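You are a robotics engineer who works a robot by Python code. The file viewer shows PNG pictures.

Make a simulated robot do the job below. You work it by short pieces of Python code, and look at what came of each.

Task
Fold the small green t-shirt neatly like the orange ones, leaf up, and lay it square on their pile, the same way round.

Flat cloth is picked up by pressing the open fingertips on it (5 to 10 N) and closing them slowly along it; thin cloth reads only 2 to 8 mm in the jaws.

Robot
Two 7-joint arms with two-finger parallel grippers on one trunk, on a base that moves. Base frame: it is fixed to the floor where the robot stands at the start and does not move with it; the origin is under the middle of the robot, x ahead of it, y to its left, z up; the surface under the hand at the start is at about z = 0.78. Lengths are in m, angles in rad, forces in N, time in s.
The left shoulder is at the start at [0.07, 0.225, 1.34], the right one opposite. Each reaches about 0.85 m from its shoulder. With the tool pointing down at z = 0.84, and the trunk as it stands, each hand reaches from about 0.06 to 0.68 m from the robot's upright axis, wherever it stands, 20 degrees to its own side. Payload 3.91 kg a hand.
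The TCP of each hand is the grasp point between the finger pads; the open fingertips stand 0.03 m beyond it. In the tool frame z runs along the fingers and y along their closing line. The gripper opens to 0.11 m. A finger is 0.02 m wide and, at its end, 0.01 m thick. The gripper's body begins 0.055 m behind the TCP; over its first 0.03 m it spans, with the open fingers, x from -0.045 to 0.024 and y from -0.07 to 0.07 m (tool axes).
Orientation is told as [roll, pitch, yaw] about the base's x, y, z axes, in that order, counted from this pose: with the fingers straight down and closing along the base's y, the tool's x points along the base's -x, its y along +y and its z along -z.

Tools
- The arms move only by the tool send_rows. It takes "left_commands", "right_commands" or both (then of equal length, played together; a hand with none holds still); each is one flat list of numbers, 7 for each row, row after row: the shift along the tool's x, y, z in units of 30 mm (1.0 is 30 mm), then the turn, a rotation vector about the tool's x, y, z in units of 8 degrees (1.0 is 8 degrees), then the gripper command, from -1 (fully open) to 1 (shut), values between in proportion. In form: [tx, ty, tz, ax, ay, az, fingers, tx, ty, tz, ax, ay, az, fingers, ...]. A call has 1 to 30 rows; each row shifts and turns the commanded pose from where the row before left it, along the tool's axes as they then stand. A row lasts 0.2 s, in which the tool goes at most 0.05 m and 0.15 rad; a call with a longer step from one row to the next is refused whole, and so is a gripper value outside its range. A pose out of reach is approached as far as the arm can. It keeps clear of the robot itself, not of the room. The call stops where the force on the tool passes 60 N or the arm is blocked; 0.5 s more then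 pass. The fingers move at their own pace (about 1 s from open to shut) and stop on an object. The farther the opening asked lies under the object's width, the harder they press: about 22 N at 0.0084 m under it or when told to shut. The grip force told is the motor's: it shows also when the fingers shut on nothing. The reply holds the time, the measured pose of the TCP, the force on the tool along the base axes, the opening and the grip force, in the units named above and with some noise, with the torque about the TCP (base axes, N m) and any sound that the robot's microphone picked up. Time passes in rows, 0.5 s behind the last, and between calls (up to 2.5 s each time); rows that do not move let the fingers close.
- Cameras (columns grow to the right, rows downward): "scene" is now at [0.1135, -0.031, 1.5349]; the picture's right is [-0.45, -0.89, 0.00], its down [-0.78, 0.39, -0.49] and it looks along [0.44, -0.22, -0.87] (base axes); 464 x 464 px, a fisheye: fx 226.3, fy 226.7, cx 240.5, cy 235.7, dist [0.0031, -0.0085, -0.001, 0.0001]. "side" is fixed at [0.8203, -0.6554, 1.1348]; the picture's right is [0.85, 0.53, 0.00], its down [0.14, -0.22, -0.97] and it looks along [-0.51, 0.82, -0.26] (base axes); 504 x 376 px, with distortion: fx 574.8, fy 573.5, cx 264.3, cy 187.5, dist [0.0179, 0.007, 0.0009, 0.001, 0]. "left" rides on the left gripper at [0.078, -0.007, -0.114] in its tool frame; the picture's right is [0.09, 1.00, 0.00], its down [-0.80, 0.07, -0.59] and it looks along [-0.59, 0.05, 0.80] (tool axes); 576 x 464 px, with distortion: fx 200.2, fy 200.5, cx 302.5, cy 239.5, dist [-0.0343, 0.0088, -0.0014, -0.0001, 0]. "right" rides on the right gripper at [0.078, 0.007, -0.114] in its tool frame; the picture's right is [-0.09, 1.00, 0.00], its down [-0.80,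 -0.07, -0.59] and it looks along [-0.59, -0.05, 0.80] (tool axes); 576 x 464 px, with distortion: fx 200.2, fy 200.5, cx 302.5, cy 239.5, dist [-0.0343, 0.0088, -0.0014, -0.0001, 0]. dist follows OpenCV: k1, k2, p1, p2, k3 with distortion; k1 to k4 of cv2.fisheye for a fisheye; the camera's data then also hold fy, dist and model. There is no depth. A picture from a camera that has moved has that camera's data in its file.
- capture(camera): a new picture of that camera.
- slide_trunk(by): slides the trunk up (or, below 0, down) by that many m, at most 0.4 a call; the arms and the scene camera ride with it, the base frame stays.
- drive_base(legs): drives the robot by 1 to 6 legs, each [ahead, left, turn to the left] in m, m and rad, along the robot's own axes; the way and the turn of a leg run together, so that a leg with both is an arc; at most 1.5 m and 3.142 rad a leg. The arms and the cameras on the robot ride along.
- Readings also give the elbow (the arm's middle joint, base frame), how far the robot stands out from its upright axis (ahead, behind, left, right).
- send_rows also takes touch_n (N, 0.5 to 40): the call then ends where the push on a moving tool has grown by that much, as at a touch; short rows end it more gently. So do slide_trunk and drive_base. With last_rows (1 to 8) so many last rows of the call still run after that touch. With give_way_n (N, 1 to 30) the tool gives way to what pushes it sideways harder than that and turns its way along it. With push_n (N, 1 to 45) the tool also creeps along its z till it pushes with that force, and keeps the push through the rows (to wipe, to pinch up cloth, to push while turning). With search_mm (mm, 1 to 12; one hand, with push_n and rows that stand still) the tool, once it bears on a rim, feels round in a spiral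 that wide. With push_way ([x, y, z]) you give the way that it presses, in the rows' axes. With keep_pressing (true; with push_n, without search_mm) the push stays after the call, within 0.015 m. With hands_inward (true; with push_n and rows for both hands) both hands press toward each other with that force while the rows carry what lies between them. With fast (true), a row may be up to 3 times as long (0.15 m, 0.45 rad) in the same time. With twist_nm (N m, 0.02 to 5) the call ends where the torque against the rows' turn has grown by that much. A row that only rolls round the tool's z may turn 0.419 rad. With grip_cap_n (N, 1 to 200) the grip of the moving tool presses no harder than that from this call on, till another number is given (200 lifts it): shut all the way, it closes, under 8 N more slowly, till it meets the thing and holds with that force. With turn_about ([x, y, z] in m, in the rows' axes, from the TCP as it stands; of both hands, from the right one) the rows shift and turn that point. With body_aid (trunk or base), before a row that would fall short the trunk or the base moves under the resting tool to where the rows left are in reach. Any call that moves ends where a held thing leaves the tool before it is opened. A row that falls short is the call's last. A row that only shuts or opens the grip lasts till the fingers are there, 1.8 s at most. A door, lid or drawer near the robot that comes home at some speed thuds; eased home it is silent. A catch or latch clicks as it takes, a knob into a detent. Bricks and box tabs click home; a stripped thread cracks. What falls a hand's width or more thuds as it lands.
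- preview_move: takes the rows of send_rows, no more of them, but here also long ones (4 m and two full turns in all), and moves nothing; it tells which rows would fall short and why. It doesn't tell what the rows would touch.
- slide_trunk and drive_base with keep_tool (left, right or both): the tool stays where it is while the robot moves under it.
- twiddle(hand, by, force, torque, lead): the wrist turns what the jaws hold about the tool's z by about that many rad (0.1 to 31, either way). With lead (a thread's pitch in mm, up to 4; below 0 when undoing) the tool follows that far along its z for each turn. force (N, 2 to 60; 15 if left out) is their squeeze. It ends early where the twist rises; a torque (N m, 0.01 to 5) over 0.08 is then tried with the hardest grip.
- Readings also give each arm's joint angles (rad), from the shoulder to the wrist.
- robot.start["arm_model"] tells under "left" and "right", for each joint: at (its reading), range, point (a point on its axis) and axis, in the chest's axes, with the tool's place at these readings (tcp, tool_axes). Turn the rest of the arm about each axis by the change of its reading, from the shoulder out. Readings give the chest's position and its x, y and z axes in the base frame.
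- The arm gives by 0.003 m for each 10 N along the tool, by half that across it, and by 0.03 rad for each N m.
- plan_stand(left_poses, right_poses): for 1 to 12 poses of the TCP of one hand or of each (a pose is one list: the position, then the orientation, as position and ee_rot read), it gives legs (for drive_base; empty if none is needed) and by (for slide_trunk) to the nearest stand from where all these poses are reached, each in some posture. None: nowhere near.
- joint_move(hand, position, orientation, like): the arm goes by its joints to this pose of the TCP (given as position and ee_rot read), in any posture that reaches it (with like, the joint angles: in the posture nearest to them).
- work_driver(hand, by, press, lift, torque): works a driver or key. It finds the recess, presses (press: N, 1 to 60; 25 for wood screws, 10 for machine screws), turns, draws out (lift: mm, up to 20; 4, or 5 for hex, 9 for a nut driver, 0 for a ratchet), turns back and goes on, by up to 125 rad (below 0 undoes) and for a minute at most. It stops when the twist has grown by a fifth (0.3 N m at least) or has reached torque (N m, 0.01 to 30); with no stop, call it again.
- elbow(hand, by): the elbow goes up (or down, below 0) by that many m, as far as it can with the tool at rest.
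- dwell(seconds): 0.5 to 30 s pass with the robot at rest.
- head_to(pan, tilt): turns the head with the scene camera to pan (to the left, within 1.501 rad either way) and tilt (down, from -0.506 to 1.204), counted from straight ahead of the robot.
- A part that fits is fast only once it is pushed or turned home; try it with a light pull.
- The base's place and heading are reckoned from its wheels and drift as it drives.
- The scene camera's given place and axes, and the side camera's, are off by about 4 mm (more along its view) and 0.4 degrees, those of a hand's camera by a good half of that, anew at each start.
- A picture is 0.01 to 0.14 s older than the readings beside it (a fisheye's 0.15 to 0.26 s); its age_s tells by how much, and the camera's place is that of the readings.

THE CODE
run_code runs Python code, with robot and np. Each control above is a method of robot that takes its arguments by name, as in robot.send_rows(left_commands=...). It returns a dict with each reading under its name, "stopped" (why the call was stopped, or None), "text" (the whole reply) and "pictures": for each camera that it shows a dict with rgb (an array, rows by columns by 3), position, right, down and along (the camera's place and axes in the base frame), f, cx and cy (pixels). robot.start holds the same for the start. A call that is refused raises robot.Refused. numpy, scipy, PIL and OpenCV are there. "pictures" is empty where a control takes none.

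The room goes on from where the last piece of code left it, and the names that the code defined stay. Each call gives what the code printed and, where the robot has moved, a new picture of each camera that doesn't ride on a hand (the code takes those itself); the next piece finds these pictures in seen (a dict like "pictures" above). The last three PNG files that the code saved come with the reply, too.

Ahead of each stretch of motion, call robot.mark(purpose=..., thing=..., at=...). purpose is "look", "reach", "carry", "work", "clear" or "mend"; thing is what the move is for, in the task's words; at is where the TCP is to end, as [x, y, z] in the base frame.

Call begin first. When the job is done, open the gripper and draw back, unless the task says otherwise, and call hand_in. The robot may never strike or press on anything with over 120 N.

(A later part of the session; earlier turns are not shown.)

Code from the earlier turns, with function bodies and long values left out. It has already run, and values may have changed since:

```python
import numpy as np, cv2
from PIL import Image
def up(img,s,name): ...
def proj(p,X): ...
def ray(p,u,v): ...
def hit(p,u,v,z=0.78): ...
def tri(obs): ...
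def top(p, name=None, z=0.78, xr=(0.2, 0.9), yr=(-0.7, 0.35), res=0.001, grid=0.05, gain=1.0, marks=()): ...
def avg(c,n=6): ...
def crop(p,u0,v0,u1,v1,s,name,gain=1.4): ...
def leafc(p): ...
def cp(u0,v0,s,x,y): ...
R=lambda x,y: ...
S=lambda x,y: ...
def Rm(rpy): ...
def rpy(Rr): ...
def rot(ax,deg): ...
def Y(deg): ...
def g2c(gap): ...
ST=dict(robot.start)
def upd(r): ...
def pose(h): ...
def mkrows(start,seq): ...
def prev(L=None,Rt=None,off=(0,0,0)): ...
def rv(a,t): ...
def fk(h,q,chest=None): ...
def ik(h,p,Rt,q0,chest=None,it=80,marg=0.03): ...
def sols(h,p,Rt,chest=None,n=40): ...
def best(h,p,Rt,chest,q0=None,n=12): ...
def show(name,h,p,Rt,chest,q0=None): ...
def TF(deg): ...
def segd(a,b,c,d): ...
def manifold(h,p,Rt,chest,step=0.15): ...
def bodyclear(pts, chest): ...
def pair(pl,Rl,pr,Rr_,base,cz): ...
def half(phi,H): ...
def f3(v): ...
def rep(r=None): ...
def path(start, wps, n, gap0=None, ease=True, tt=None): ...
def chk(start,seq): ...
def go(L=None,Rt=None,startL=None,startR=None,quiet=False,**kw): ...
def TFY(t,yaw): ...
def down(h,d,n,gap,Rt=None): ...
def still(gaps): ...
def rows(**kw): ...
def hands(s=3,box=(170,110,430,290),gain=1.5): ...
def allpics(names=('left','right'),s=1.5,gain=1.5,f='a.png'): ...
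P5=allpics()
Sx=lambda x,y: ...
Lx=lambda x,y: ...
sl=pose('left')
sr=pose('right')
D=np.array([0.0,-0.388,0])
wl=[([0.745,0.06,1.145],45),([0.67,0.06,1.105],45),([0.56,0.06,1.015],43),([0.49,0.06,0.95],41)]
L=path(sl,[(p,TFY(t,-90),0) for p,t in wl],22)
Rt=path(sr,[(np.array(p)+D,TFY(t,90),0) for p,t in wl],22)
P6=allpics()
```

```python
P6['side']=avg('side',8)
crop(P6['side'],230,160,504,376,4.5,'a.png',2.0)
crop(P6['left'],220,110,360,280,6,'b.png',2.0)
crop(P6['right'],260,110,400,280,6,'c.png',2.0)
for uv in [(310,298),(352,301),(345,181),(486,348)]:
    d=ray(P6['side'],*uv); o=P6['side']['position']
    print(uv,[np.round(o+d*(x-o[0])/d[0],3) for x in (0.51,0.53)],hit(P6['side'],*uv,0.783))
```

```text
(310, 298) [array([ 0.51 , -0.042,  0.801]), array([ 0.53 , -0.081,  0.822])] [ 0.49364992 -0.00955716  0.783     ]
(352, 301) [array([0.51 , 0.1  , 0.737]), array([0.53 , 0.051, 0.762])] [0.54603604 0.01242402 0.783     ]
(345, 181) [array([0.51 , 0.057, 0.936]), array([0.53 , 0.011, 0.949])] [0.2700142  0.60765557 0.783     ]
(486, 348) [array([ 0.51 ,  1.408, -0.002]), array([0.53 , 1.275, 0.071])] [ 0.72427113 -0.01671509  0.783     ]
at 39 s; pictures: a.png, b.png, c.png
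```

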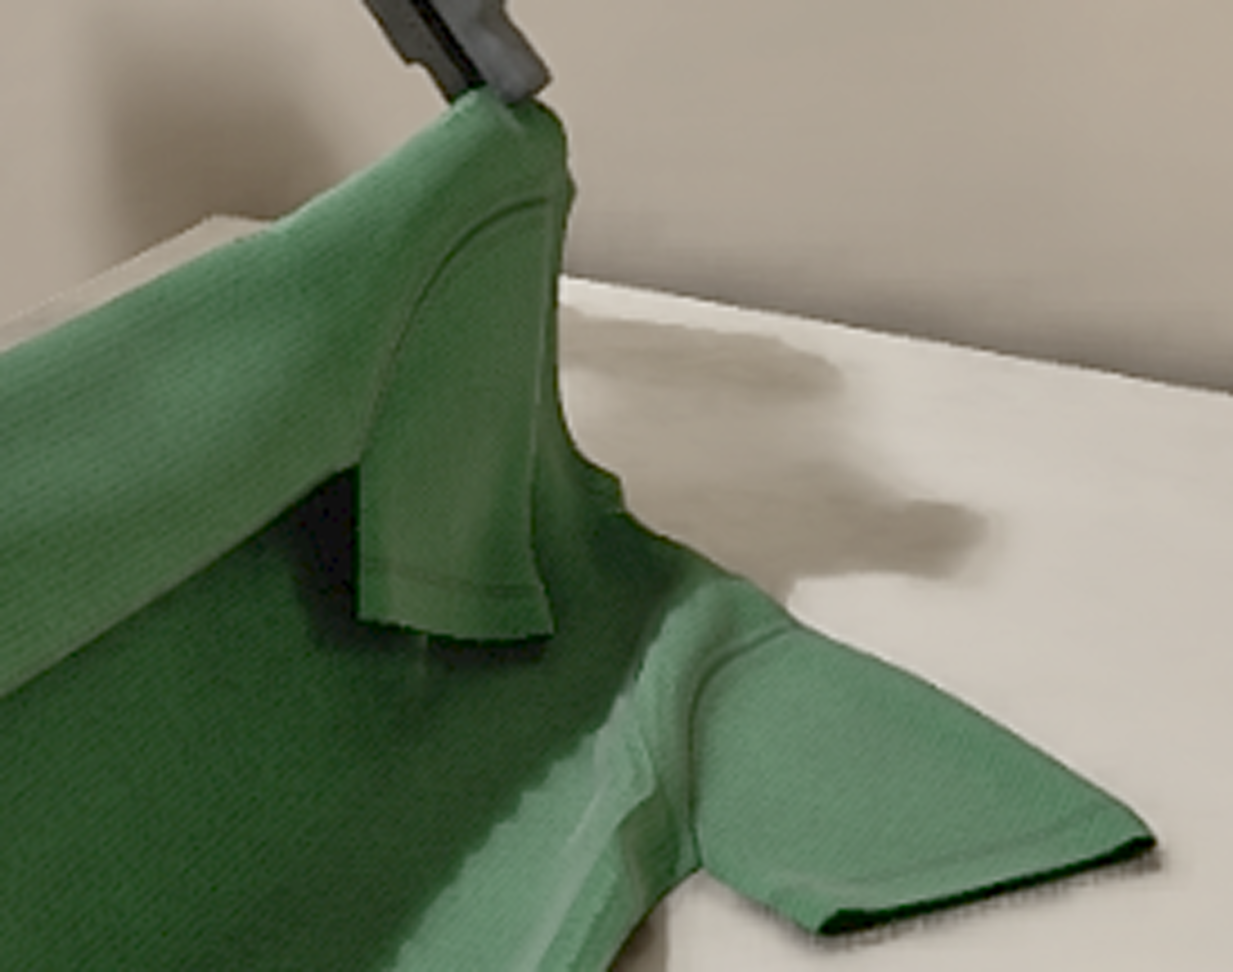

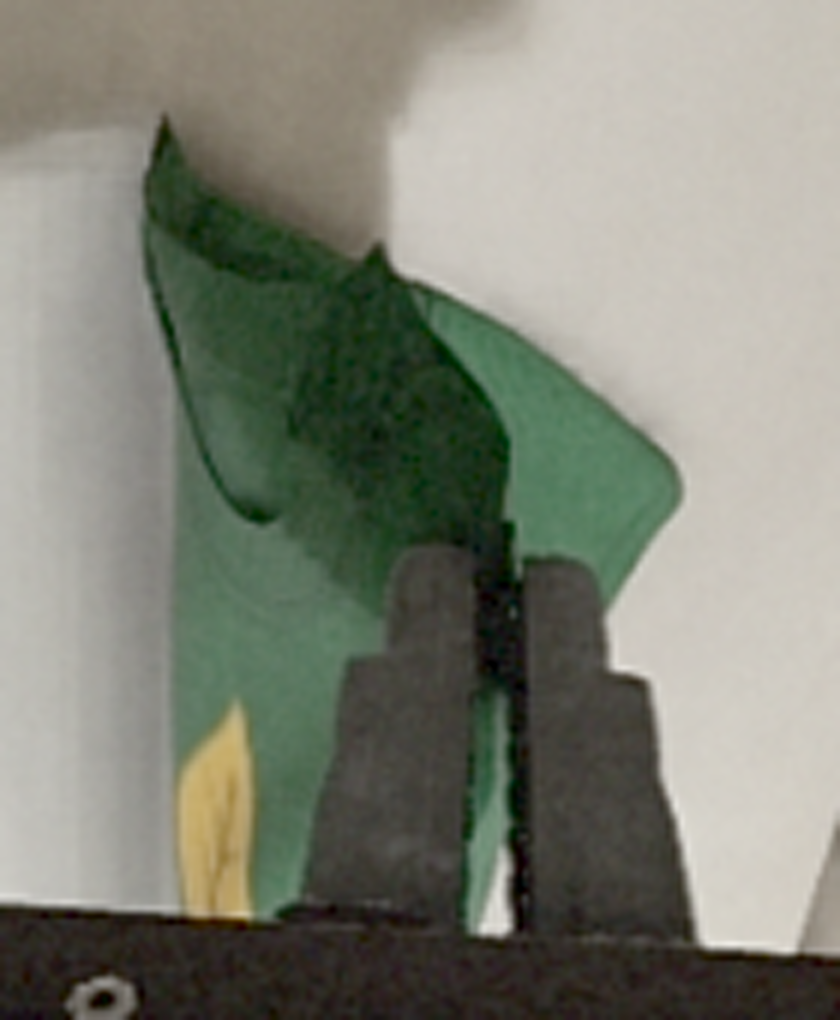

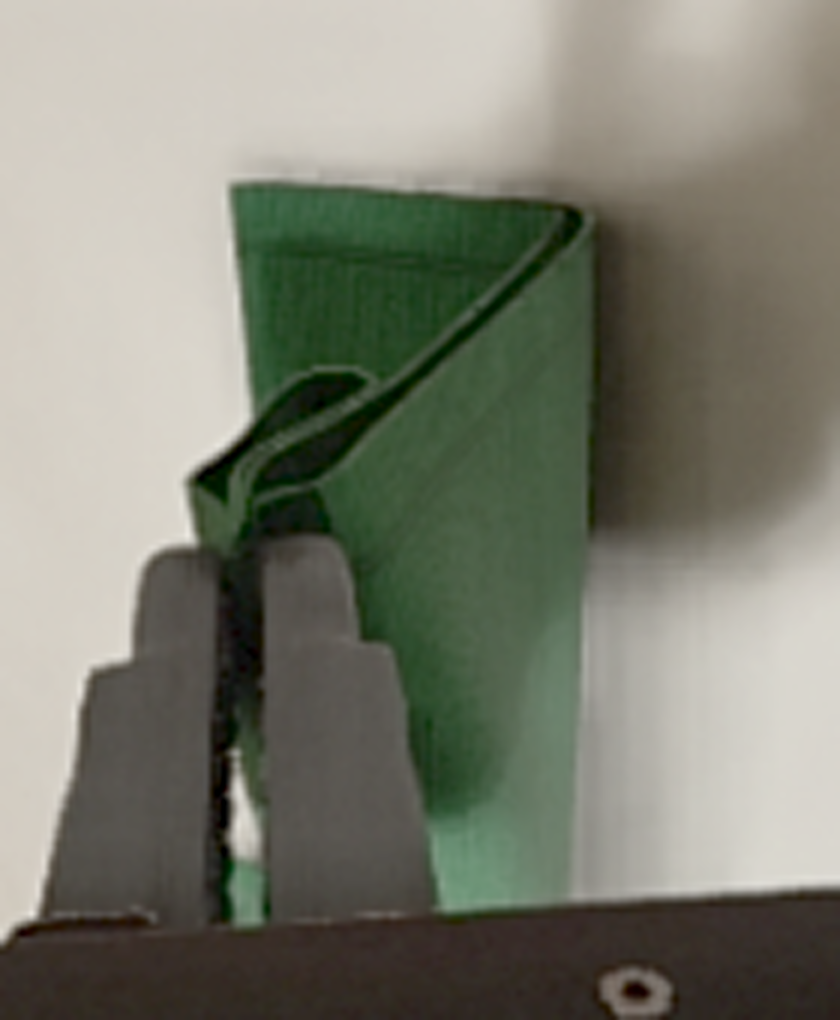

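```python
sl=pose('left'); sr=pose('right')
wl=[([0.45,0.06,0.932],39),([0.40,0.06,0.888],37)]
w2=[([0.358,0.06,0.83],35),([0.343,0.06,0.815],35)]
print(prev([(p,TFY(t,-90),0) for p,t in wl+w2],[(np.array(p)+D,TFY(t,90),0) for p,t in wl+w2]))
L=path(sl,[(p,TFY(t,-90),0) for p,t in wl],9)
Rt=path(sr,[(np.array(p)+D,TFY(t,90),0) for p,t in wl],9)
go(L,Rt)
P6['side']=avg('side',4)
crop(P6['side'],0,140,504,376,2.6,'a.png',2.0)
```

```text
every row is in reach
>> left joints allow a turn about the tool's z of: [4.014, -5.411] | right joints allow a turn about the tool's z of: [2.793, -3.491] | the left forearm leant on something, up to 34 N | stops so far: 1 | stopped in row 8 (left hand): the arm was blocked (forearm on something outside); the commanded pose is now the measured one
STOPPED stopped in row 8 (left hand): the arm was blocked (forearm on something outside); the commanded pose is now the measured one
left [0.4178 0.0595 0.9074] [ 37.6  -0.2 -90.1] F [2.6 0.7 0.2] gap 0.0045 3.1 q [-0.08  0.61 -0.31  2.32 -0.94 -1.32  0.  ] elb [0.07, 0.291, 0.979]
right [ 0.4171 -0.327   0.9067] [-37.4   0.4  89.9] F [-1.1  0.1 -3.3] gap 0.0039 22.1 q [-0.38  0.26  0.12  2.36 -0.74 -1.24 -0.7 ] elb [-0.019, -0.405, 0.953]
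t 41.1 base [-0.0016, -0.1018, -0.003] chest [0.0019, -0.1006, 1.2314] out [0.45, 0.26, 0.47, 0.36]
at 42 s; pictures: scene, side, a.png
```

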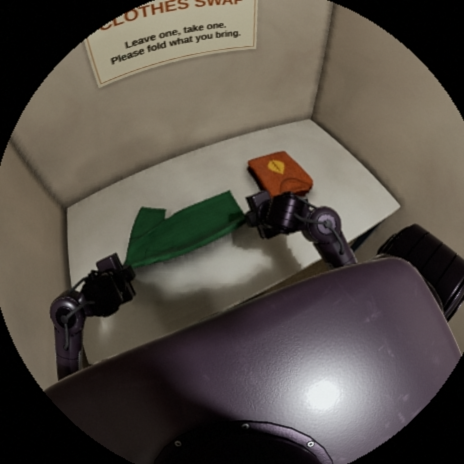

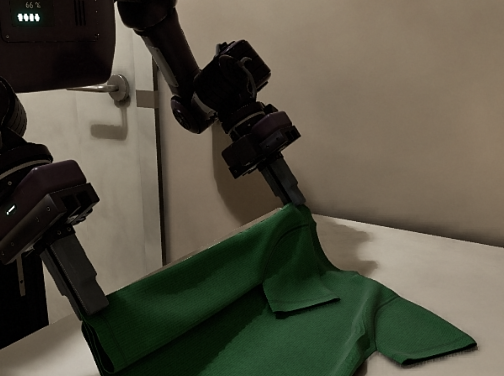

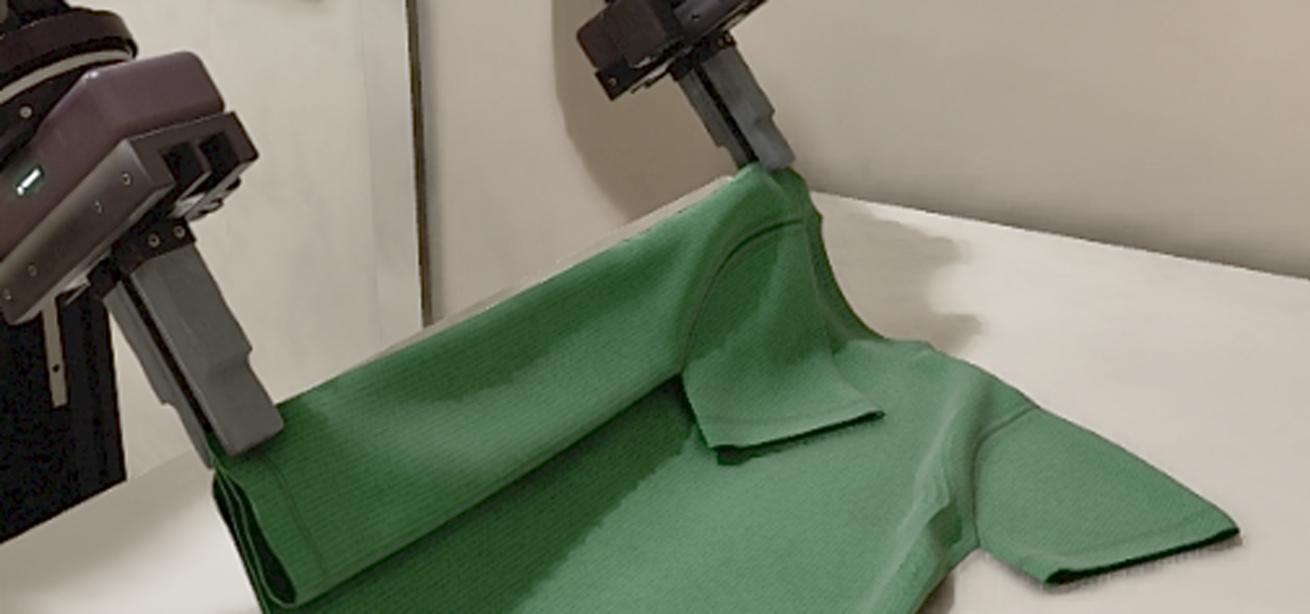

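```python
robot.mark(purpose='mend',thing='left arm off the wall',at=list(ST['left_position']))
r=robot.elbow(hand='left',by=-0.03); print(r['text'].split('\n')[-1]); rep(r)
```

```text
stops so far: 1
left [0.4178 0.0585 0.9074] [ 37.7  -0.2 -90.2] F [ 2.7  1.9 -0.2] gap 0.0045 2.7 q [-0.18  0.44 -0.63  2.32  0.91 -1.31 -1.74] elb [0.036, 0.243, 0.956]
right [ 0.4166 -0.3271  0.9069] [-37.5   0.3  89.9] F [-1.4 -0.4 -3.5] gap 0.0039 22.2 q [-0.38  0.27  0.11  2.36 -0.73 -1.23 -0.69] elb [-0.02, -0.408, 0.955]
t 44.4 base [-0.0015, -0.1017, -0.003] chest [0.0013, -0.1008, 1.2322] out [0.45, 0.26, 0.42, 0.37]
at 44 s; pictures: scene, side
```

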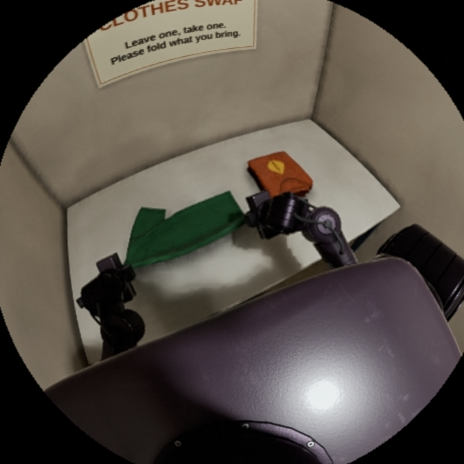

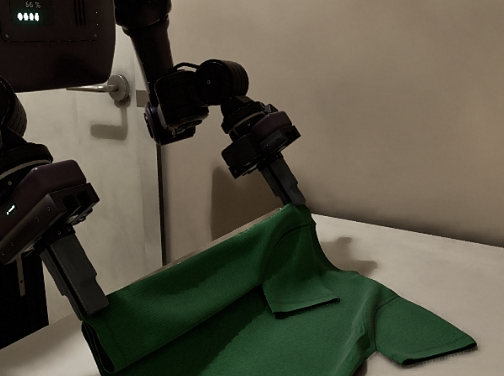

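```python
P7={c:avg(c,6) for c in ['scene','side','right']}
top(P7['scene'],'a.png',z=0.82,xr=(0.42,0.8),yr=(-0.72,-0.38),res=0.0005,gain=1.7)
top(P6['right'],'b.png',z=0.82,xr=(0.42,0.8),yr=(-0.72,-0.38),res=0.0005,gain=1.7)
crop(P6['right'],200,0,430,70,5,'c.png',2.0)
def relprev(off,L,Rt):
    # emulate a base shift with the tools kept: first row moves by -off
    sl=pose('left'); sr=pose('right')
    return prev([(sl[0],sl[1],0)]+L,[(sr[0],sr[1],0)]+Rt,off=off)
w2=[([0.385,0.06,0.87],35),([0.355,0.06,0.83],33),([0.345,0.06,0.815],32)]
for off in ([0,-0.14,0],[-0.04,-0.14,0],[0,-0.14,0.04]):
    print(off,relprev(off,[(p,TFY(t,-90),0) for p,t in w2],[(np.array(p)+D,TFY(t,90),0) for p,t in w2]))
```

```text
[0, -0.14, 0] every row is in reach
[-0.04, -0.14, 0] every row is in reach
[0, -0.14, 0.04] every row is in reach
at 44 s; pictures: scene, side, a.png, b.png, c.png
```

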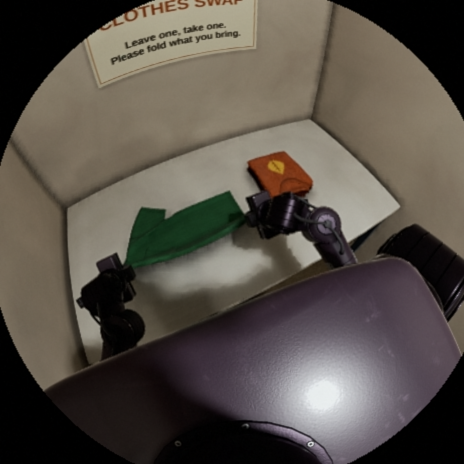

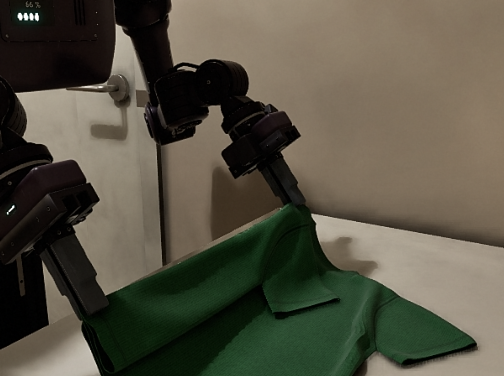

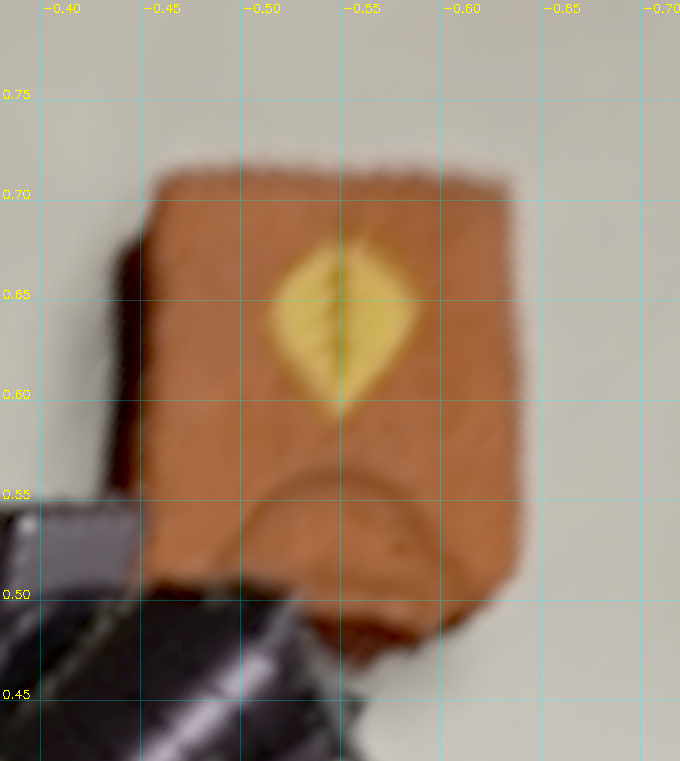

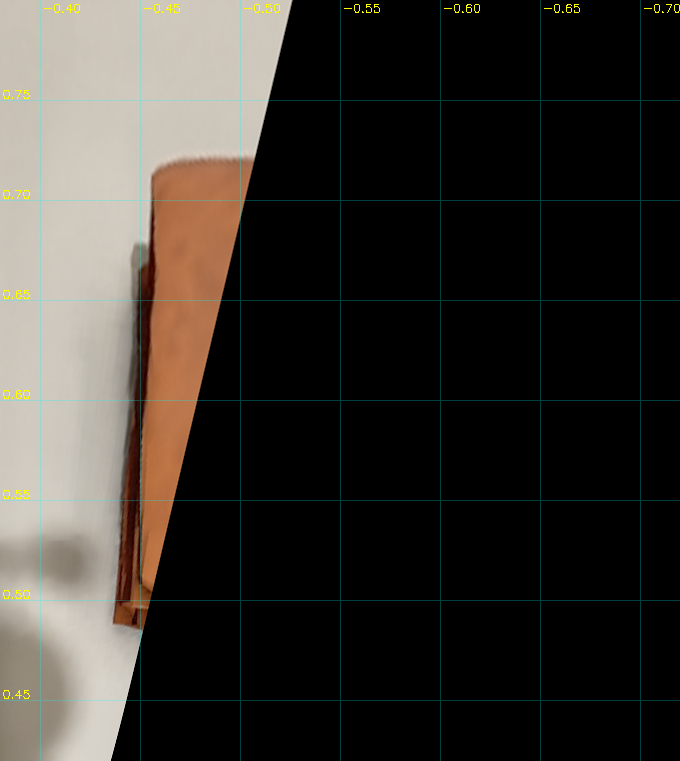

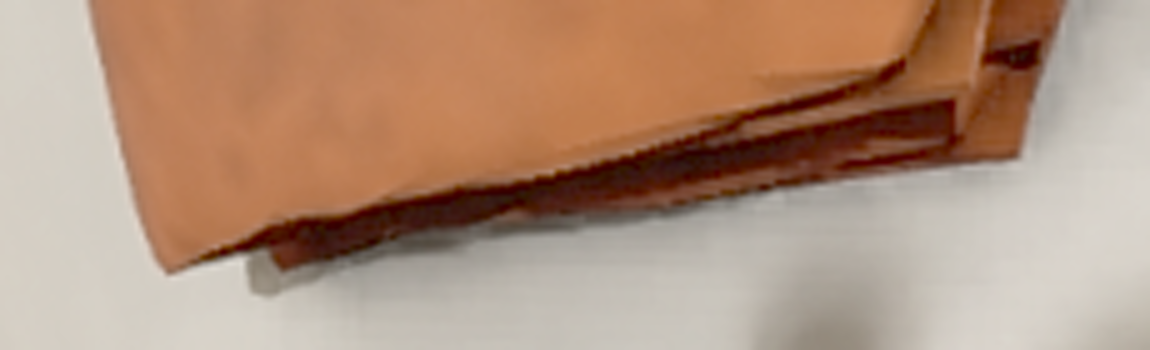

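```python
robot.mark(purpose='mend',thing='room for the left arm',at=list(ST['left_position']))
r=robot.drive_base(legs=[[0,-0.14,0]],keep_tool='both'); print(r['text'].split('\n')[-2:]); rep(r)
```

```text
['stops so far: 1', 'cut short: leg 1']
left [0.4182 0.0596 0.9073] [ 37.6  -0.1 -90.2] F [ 2.5  0.2 -0.6] gap 0.0045 3.0 q [-0.43 -0.05 -0.14  2.37  0.47 -1.25 -2.  ] elb [-0.036, 0.051, 0.95]
right [ 0.4169 -0.3263  0.907 ] [-37.5   0.4  89.9] F [-0.5  0.4 -3.2] gap 0.0039 22.0 q [-0.24  0.57 -0.28  2.35 -0.44 -1.32 -0.52] elb [0.029, -0.539, 0.978]
t 46.3 base [0.0019, -0.1584, 0.002] chest [0.0014, -0.156, 1.2322] out [0.45, 0.26, 0.32, 0.46]
at 47 s; pictures: scene, side
```

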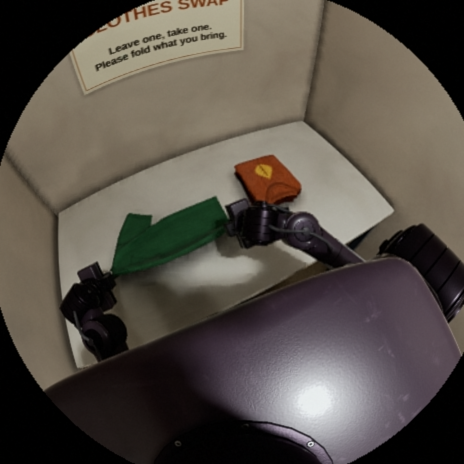

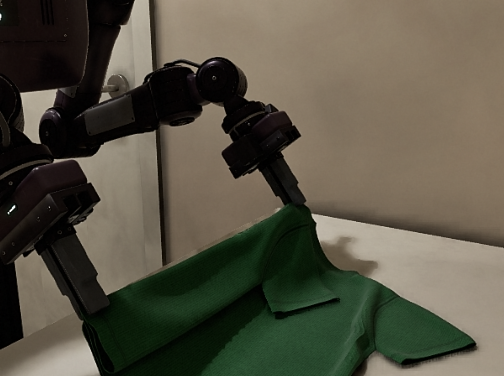

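```python
print(r['text'])
print(prev([(p,TFY(t,-90),0) for p,t in w2],[(np.array(p)+D,TFY(t,90),0) for p,t in w2]))
for off in ([-0.04,0,0],[-0.07,0,0],[0,0,0.04]):
    print(off,relprev(off,[(p,TFY(t,-90),0) for p,t in w2],[(np.array(p)+D,TFY(t,90),0) for p,t in w2]))
```

```text
time_s: 46.3
left_position: [0.4182, 0.0596, 0.9073]
left_ee_rot: [0.656, -0.002, -1.574]
left_ft_force: [2.5, 0.2, -0.6]
left_moment: [-0.06, 0.27, -0.04]
left_finger_gap: 0.0045
left_finger_force: 3.0
left_joint angles: [-0.431, -0.049, -0.138, 2.368, 0.466, -1.251, -1.997]
left_elbow: [-0.036, 0.051, 0.95]
right_position: [0.4169, -0.3263, 0.907]
right_ee_rot: [-0.654, 0.007, 1.569]
right_ft_force: [-0.5, 0.4, -3.2]
right_moment: [0.13, -0.53, -0.11]
right_finger_gap: 0.0039
right_finger_force: 22.0
right_joint angles: [-0.237, 0.572, -0.281, 2.351, -0.445, -1.319, -0.518]
right_elbow: [0.029, -0.539, 0.978]
trunk travel left (down, up): [-0.725, 0.215]
robot x, y, heading: [0.0019, -0.1584, 0.002]
stands out: [0.45, 0.26, 0.32, 0.46]
chest position: [0.0014, -0.156, 1.2322]
chest axes: [[1.0, -0.0014, -0.0008], [0.0014, 1.0, -0.0003], [0.0008, 0.0003, 1.0]]
head pan, tilt: [-0.463, 1.051]
stops so far: 1
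cut short: leg 1
every row is in reach
[-0.04, 0, 0] every row is in reach
[-0.07, 0, 0] every row is in reach
[0, 0, 0.04] every row is in reach
at 47 s; pictures: scene, side
```

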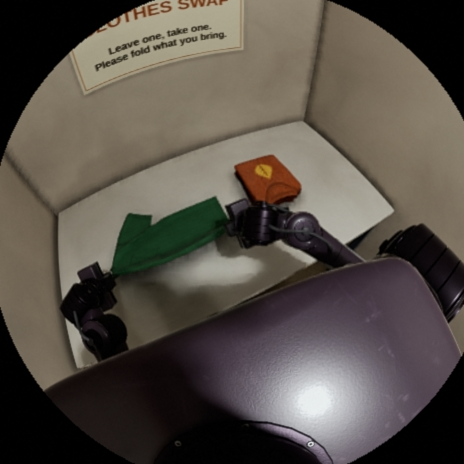

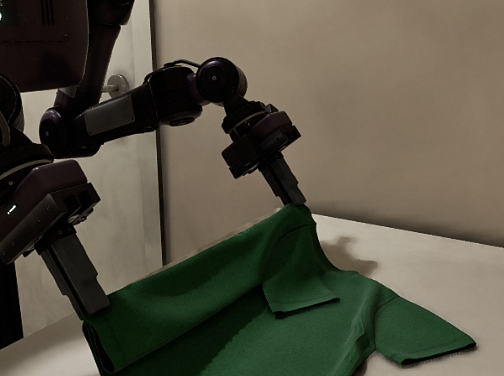

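```python
robot.mark(purpose='work',thing='green t-shirt',at=[0.345,0.06,0.815])
sl=pose('left'); sr=pose('right')
wl=[([0.382,0.06,0.868],35)]
go(path(sl,[(p,TFY(t,-90),0) for p,t in wl],5),path(sr,[(np.array(p)+D,TFY(t,90),0) for p,t in wl],5))
if ST['left_elbow'][1]<0.15 and not ST['stopped']:
    sl=pose('left'); sr=pose('right')
    wl=[([0.356,0.06,0.832],33),([0.344,0.06,0.8165],33)]
    go(path(sl,[(p,TFY(t,-90),0) for p,t in wl],7),path(sr,[(np.array(p)+D,TFY(t,90),0) for p,t in wl],7))
P8=allpics()
P8['side']=avg('side',4)
crop(P8['side'],0,140,504,376,2.6,'b.png',2.0)
```

```text
>> left joints allow a turn about the tool's z of: [3.142, 0.0] | right joints allow a turn about the tool's z of: [3.316, -4.363] | the left upper arm leant on something, up to 6 N | stops so far: 1
left [0.3832 0.0597 0.8678] [ 35.    0.1 -90.2] F [ 1.7  1.9 -0.1] gap 0.0045 3.1 q [-0.6  -0.14 -0.08  2.37  0.29 -1.14 -1.94] elb [-0.08, 0.027, 0.973]
right [ 0.3819 -0.3289  0.868 ] [-35.1   0.2  89.9] F [-0.6  0.  -1.9] gap 0.0039 22.3 q [-0.23  0.86 -0.5   2.35 -0.24 -1.23 -0.39] elb [0.04, -0.602, 1.028]
t 48.9 base [0.0019, -0.1584, 0.002] chest [0.0014, -0.1568, 1.2321] out [0.41, 0.26, 0.32, 0.52]
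>> left joints allow a turn about the tool's z of: [2.793, 0.0] | right joints allow a turn about the tool's z of: [3.316, -4.189] | stops so far: 1
left [0.3435 0.0602 0.8165] [ 33.3   0.  -89.8] F [ 2.8  2.3 -0.3] gap 0.0045 3.3 q [-0.76 -0.1  -0.03  2.32  0.09 -0.97 -1.74] elb [-0.12, 0.037, 0.999]
right [ 0.3449 -0.327   0.8158] [-33.   -0.4  90.3] F [-0.2 -0.7 -3.1] gap 0.0039 22.1 q [-0.06  1.04 -0.96  2.29  0.2  -1.13 -0.48] elb [0.071, -0.632, 1.063]
t 51.4 base [0.0019, -0.1584, 0.002] chest [0.0012, -0.1567, 1.2315] out [0.37, 0.26, 0.32, 0.55]
at 51 s; pictures: scene, side, a.png, b.png
```

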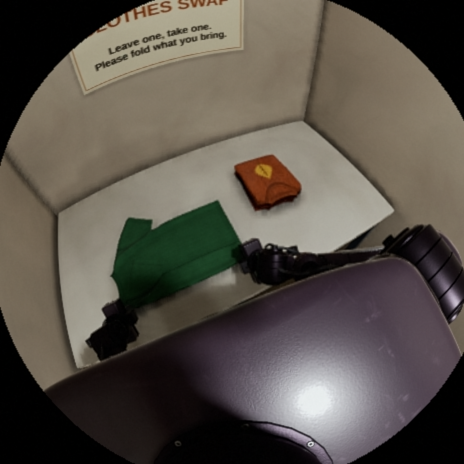

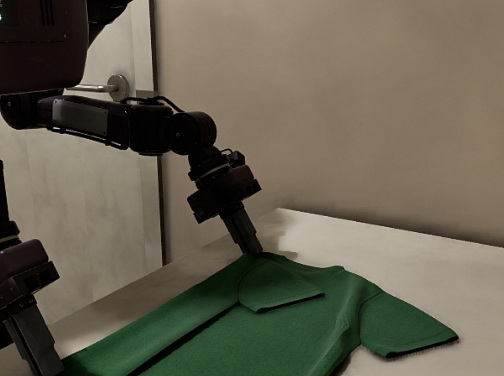

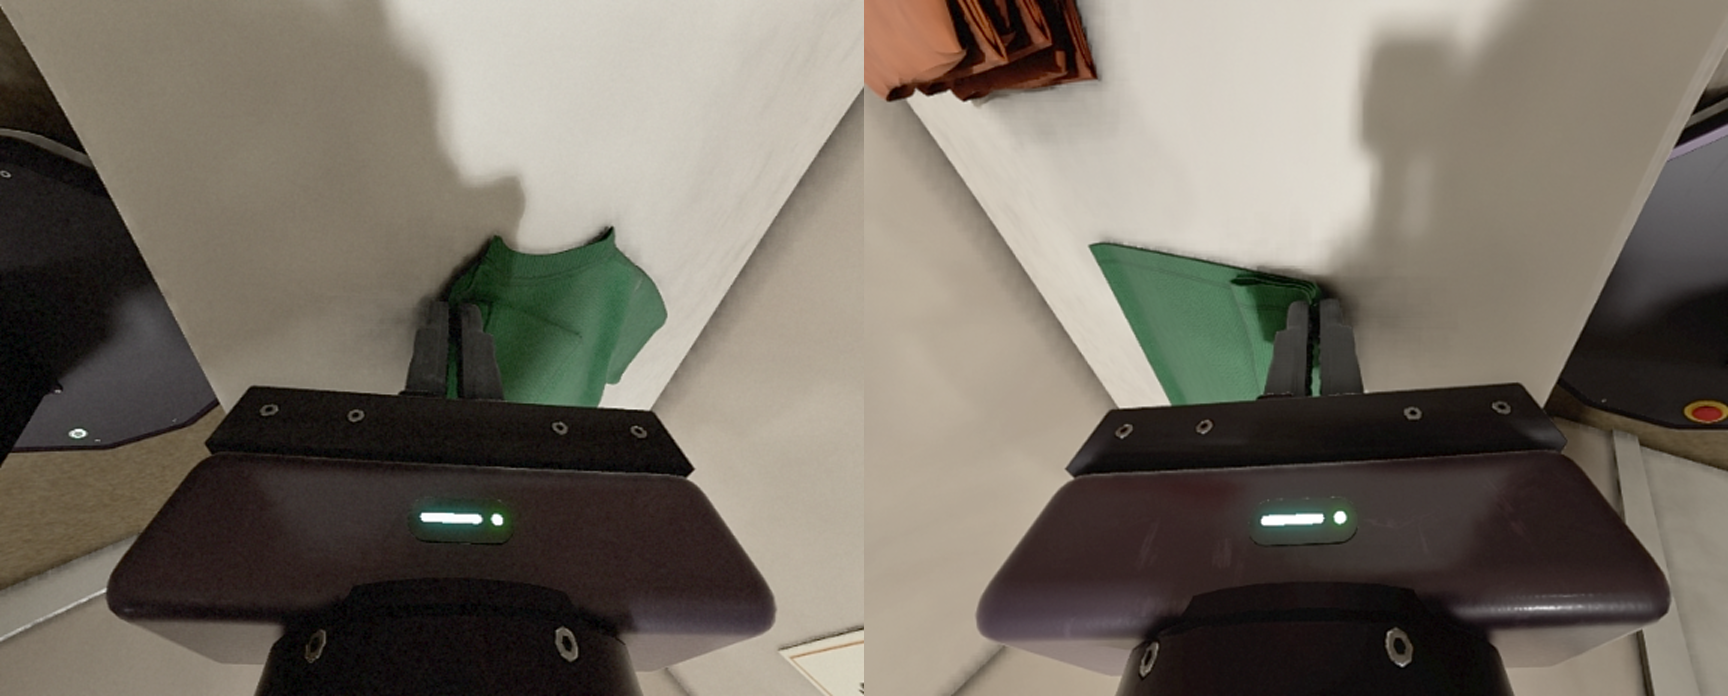

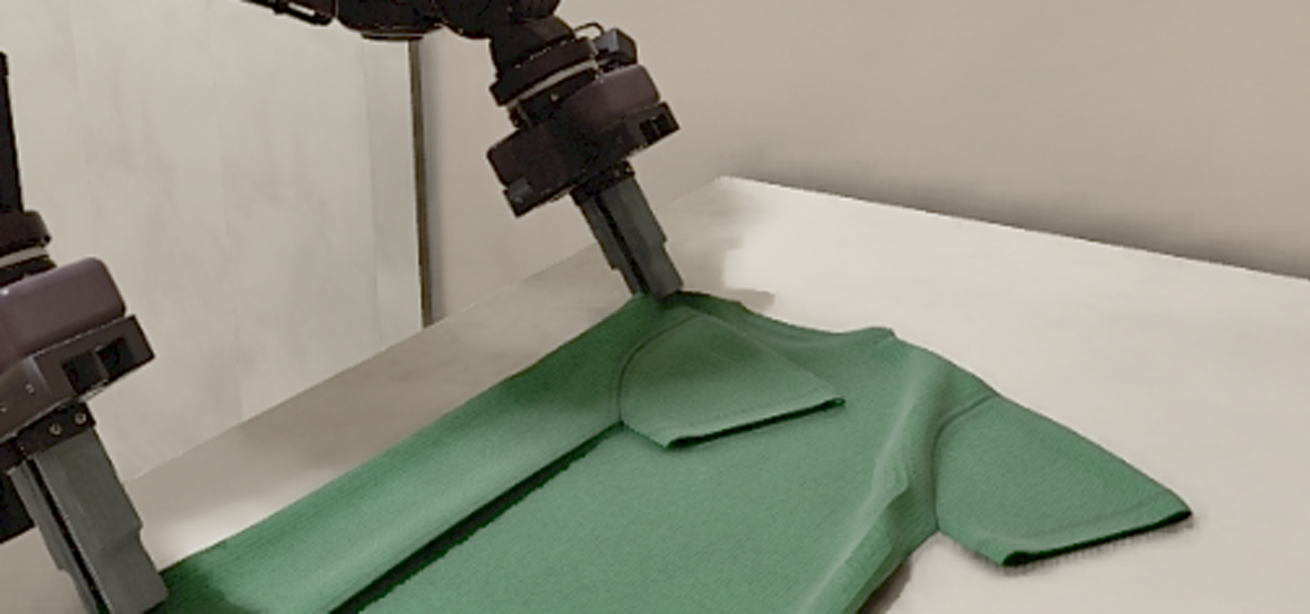

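```python
robot.mark(purpose='clear',thing='green t-shirt',at=[0.335,0.045,0.86])
sl=pose('left'); sr=pose('right')
L=[(sl[0],sl[1],0.017)]*4+path(sl,[(sl[0]+[-0.012,0,0.016],TFY(33,-90),0.02),([0.335,0.048,0.862],TFY(24,-90),0.04)],6,gap0=0.017)
Rt=[(sr[0],sr[1],0.017)]*4+path(sr,[(sr[0]+[-0.012,0,0.016],TFY(33,90),0.02),([0.338,-0.328,0.862],TFY(24,90),0.04)],6,gap0=0.017)
print(prev(L,Rt))
go(L,Rt)
P9={c:avg(c,5) for c in ['scene','side','left','right']}
kw=dict(z=0.785,xr=(0.28,0.78),yr=(-0.42,0.16),res=0.0006,gain=1.8)
top(P9['scene'],'a.png',**kw); top(P9['side'],'b.png',**kw)
Image.fromarray(np.hstack([top(P9['left'],**kw),top(P9['right'],**kw)])).save('c.png')
```

```text
every row is in reach
>> left joints allow a turn about the tool's z of: [2.793, -5.411] | right joints allow a turn about the tool's z of: [4.887, -2.967] | stops so far: 1
left [0.335  0.0483 0.8615] [ 24.   -0.1 -89.9] F [ 1.3  1.  -0.4] gap 0.0406 0.0 q [-0.62  0.23 -0.23  2.43  0.43 -1.36 -1.68] elb [-0.084, 0.133, 0.98]
right [ 0.3375 -0.3272  0.8624] [-24.    0.1  89.8] F [ 0.1 -1.3 -2.3] gap 0.0409 0.0 q [-0.49  0.32 -0.12  2.4  -0.71 -1.42 -0.54] elb [-0.046, -0.474, 0.969]
t 55.3 base [0.0019, -0.1584, 0.002] chest [0.0011, -0.1563, 1.232] out [0.38, 0.26, 0.35, 0.38]
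at 55 s; pictures: scene, side, a.png, b.png, c.png
```

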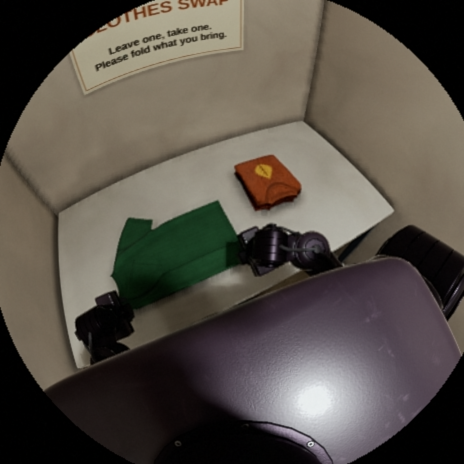

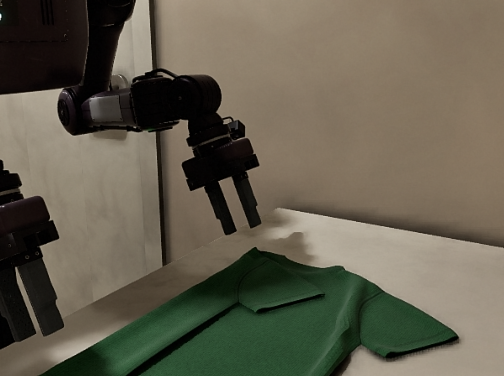

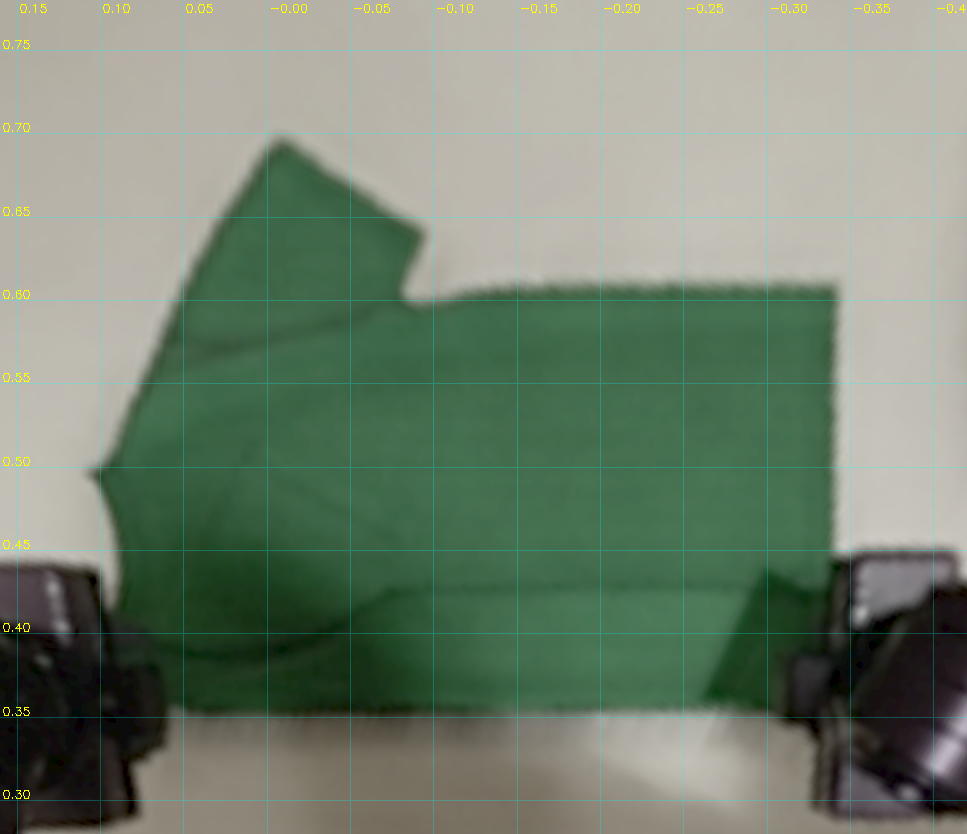

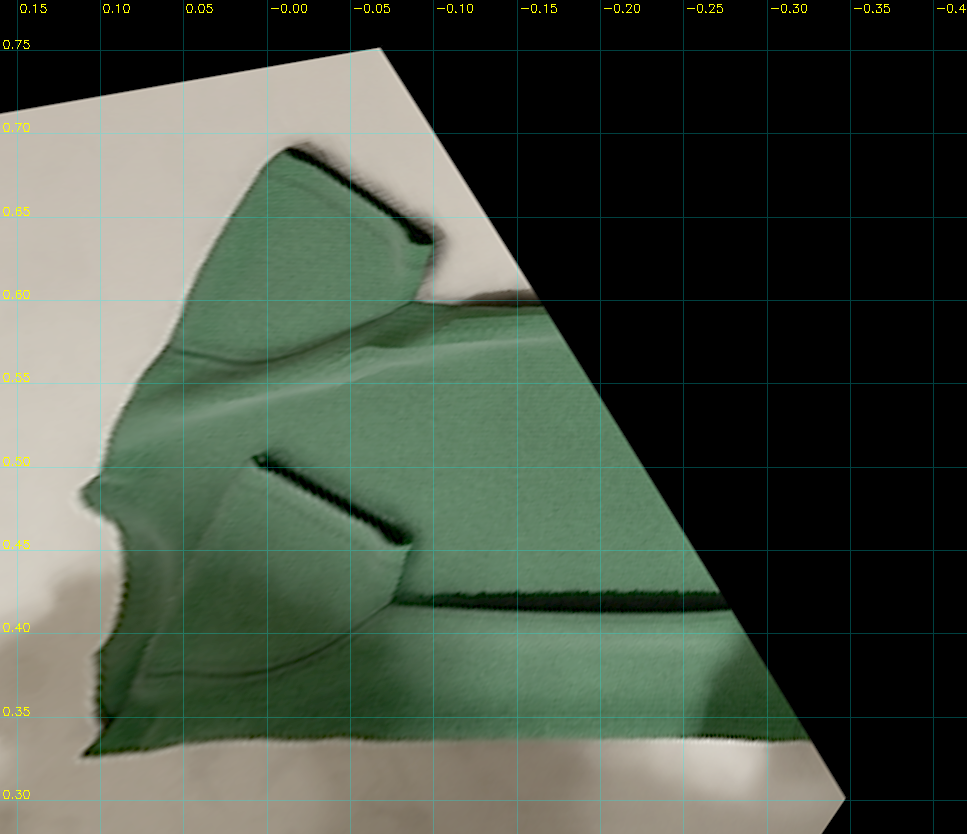

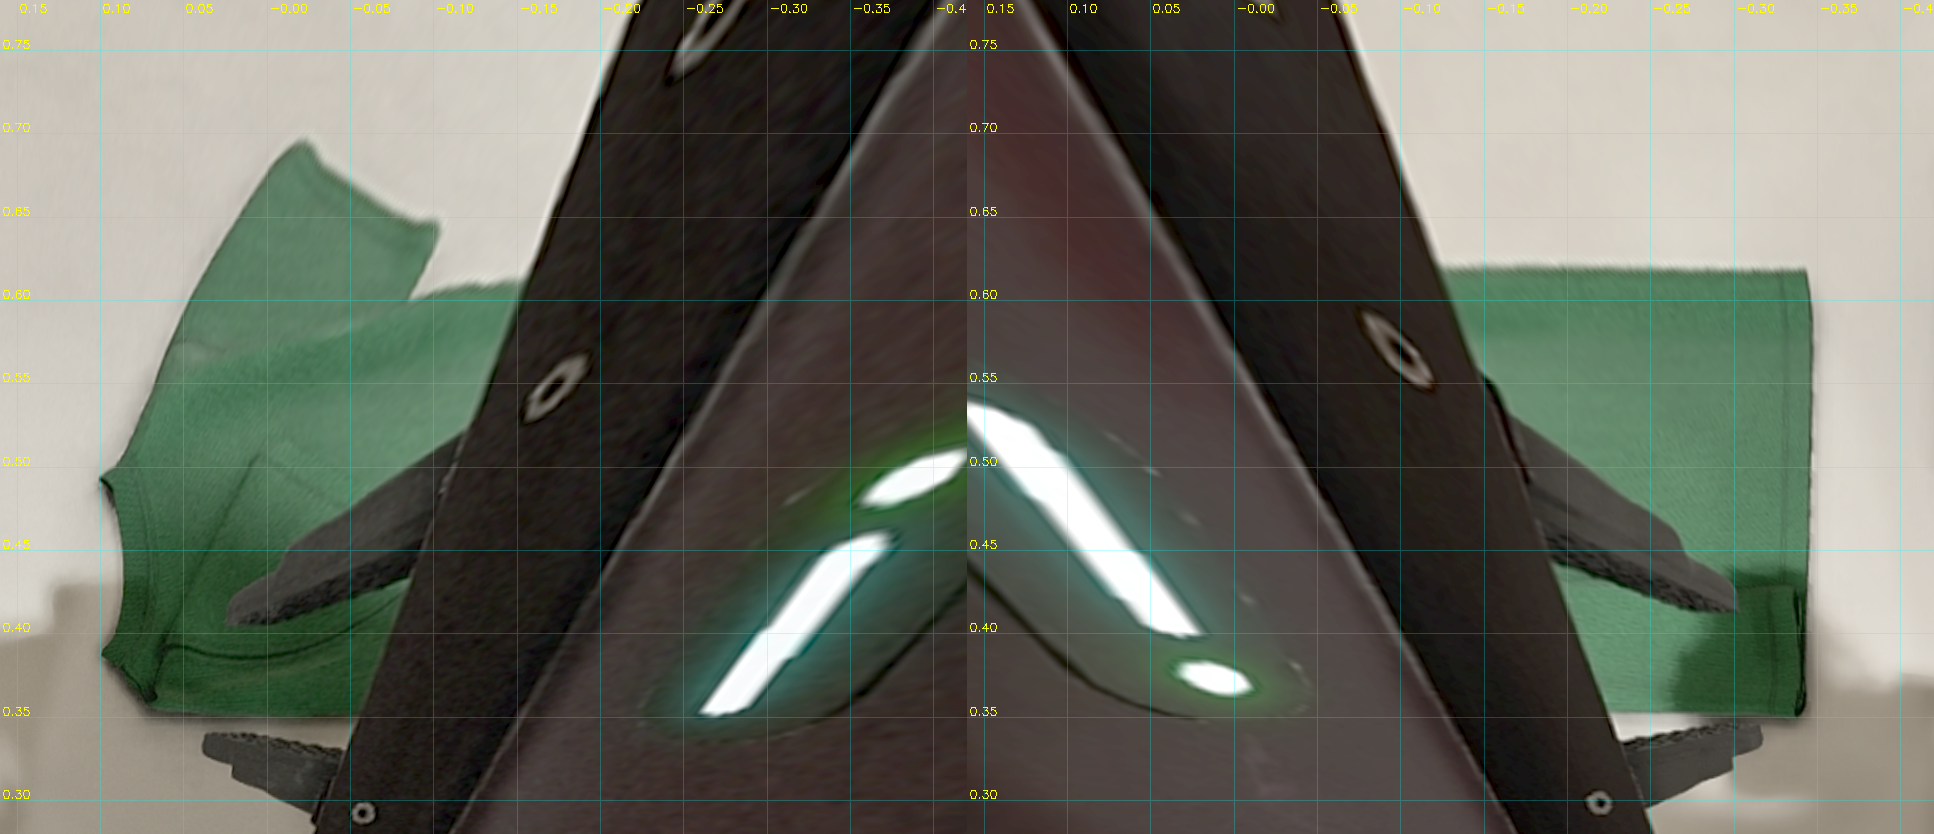

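```python
robot.mark(purpose='reach',thing='green t-shirt',at=[0.663,-0.018,0.812])
sl=pose('left'); sr=pose('right')
L=path(sl,[([0.48,0.04,0.865],TFY(16,-90),0.036),([0.60,0.005,0.855],TFY(5,-90),0.033),([0.661,-0.018,0.835],Y(-90),0.033)],16,gap0=0.04)
Rt=path(sr,[([0.48,-0.327,0.862],TFY(12,90),0.036),([0.586,-0.326,0.835],Y(90),0.033)],16,gap0=0.04)
L=[(p,Q,0.033) for p,Q,g in L]; Rt=[(p,Q,0.033) for p,Q,g in Rt]
t=prev(L,Rt); print(t)
if 'every row' in t:
    go(L,Rt)
    P10={c:avg(c,4) for c in ['left','right']}
    top(P10['left'],'a.png',z=0.785,xr=(0.45,0.75),yr=(-0.15,0.14),res=0.0003,gain=1.8,grid=0.02)
    top(P10['right'],'b.png',z=0.785,xr=(0.33,0.68),yr=(-0.40,-0.15),res=0.0003,gain=1.8,grid=0.02)
```

```text
every row is in reach
>> left joints allow a turn about the tool's z of: [2.443, -5.236] | right joints allow a turn about the tool's z of: [0.698, -2.618] | stops so far: 1
left [ 0.6614 -0.0191  0.8338] [ -0.2  -0.1 -90. ] F [ 0.6 -0.1 -0.3] gap 0.0336 0.1 q [ 0.83 -0.13 -0.11  0.74  0.19 -1.57 -1.59] elb [0.303, 0.028, 1.044]
right [ 0.5864 -0.3264  0.8337] [-0.1  0.1 90.1] F [ 0.1  0.3 -1.9] gap 0.0328 0.1 q [ 0.52 -0.08  0.06  1.22 -0.56 -1.77 -1.03] elb [0.236, -0.358, 0.98]
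t 59.5 base [0.0019, -0.1584, 0.002] chest [0.0041, -0.1564, 1.2321] out [0.72, 0.26, 0.29, 0.28]
at 60 s; pictures: scene, side, a.png, b.png
```

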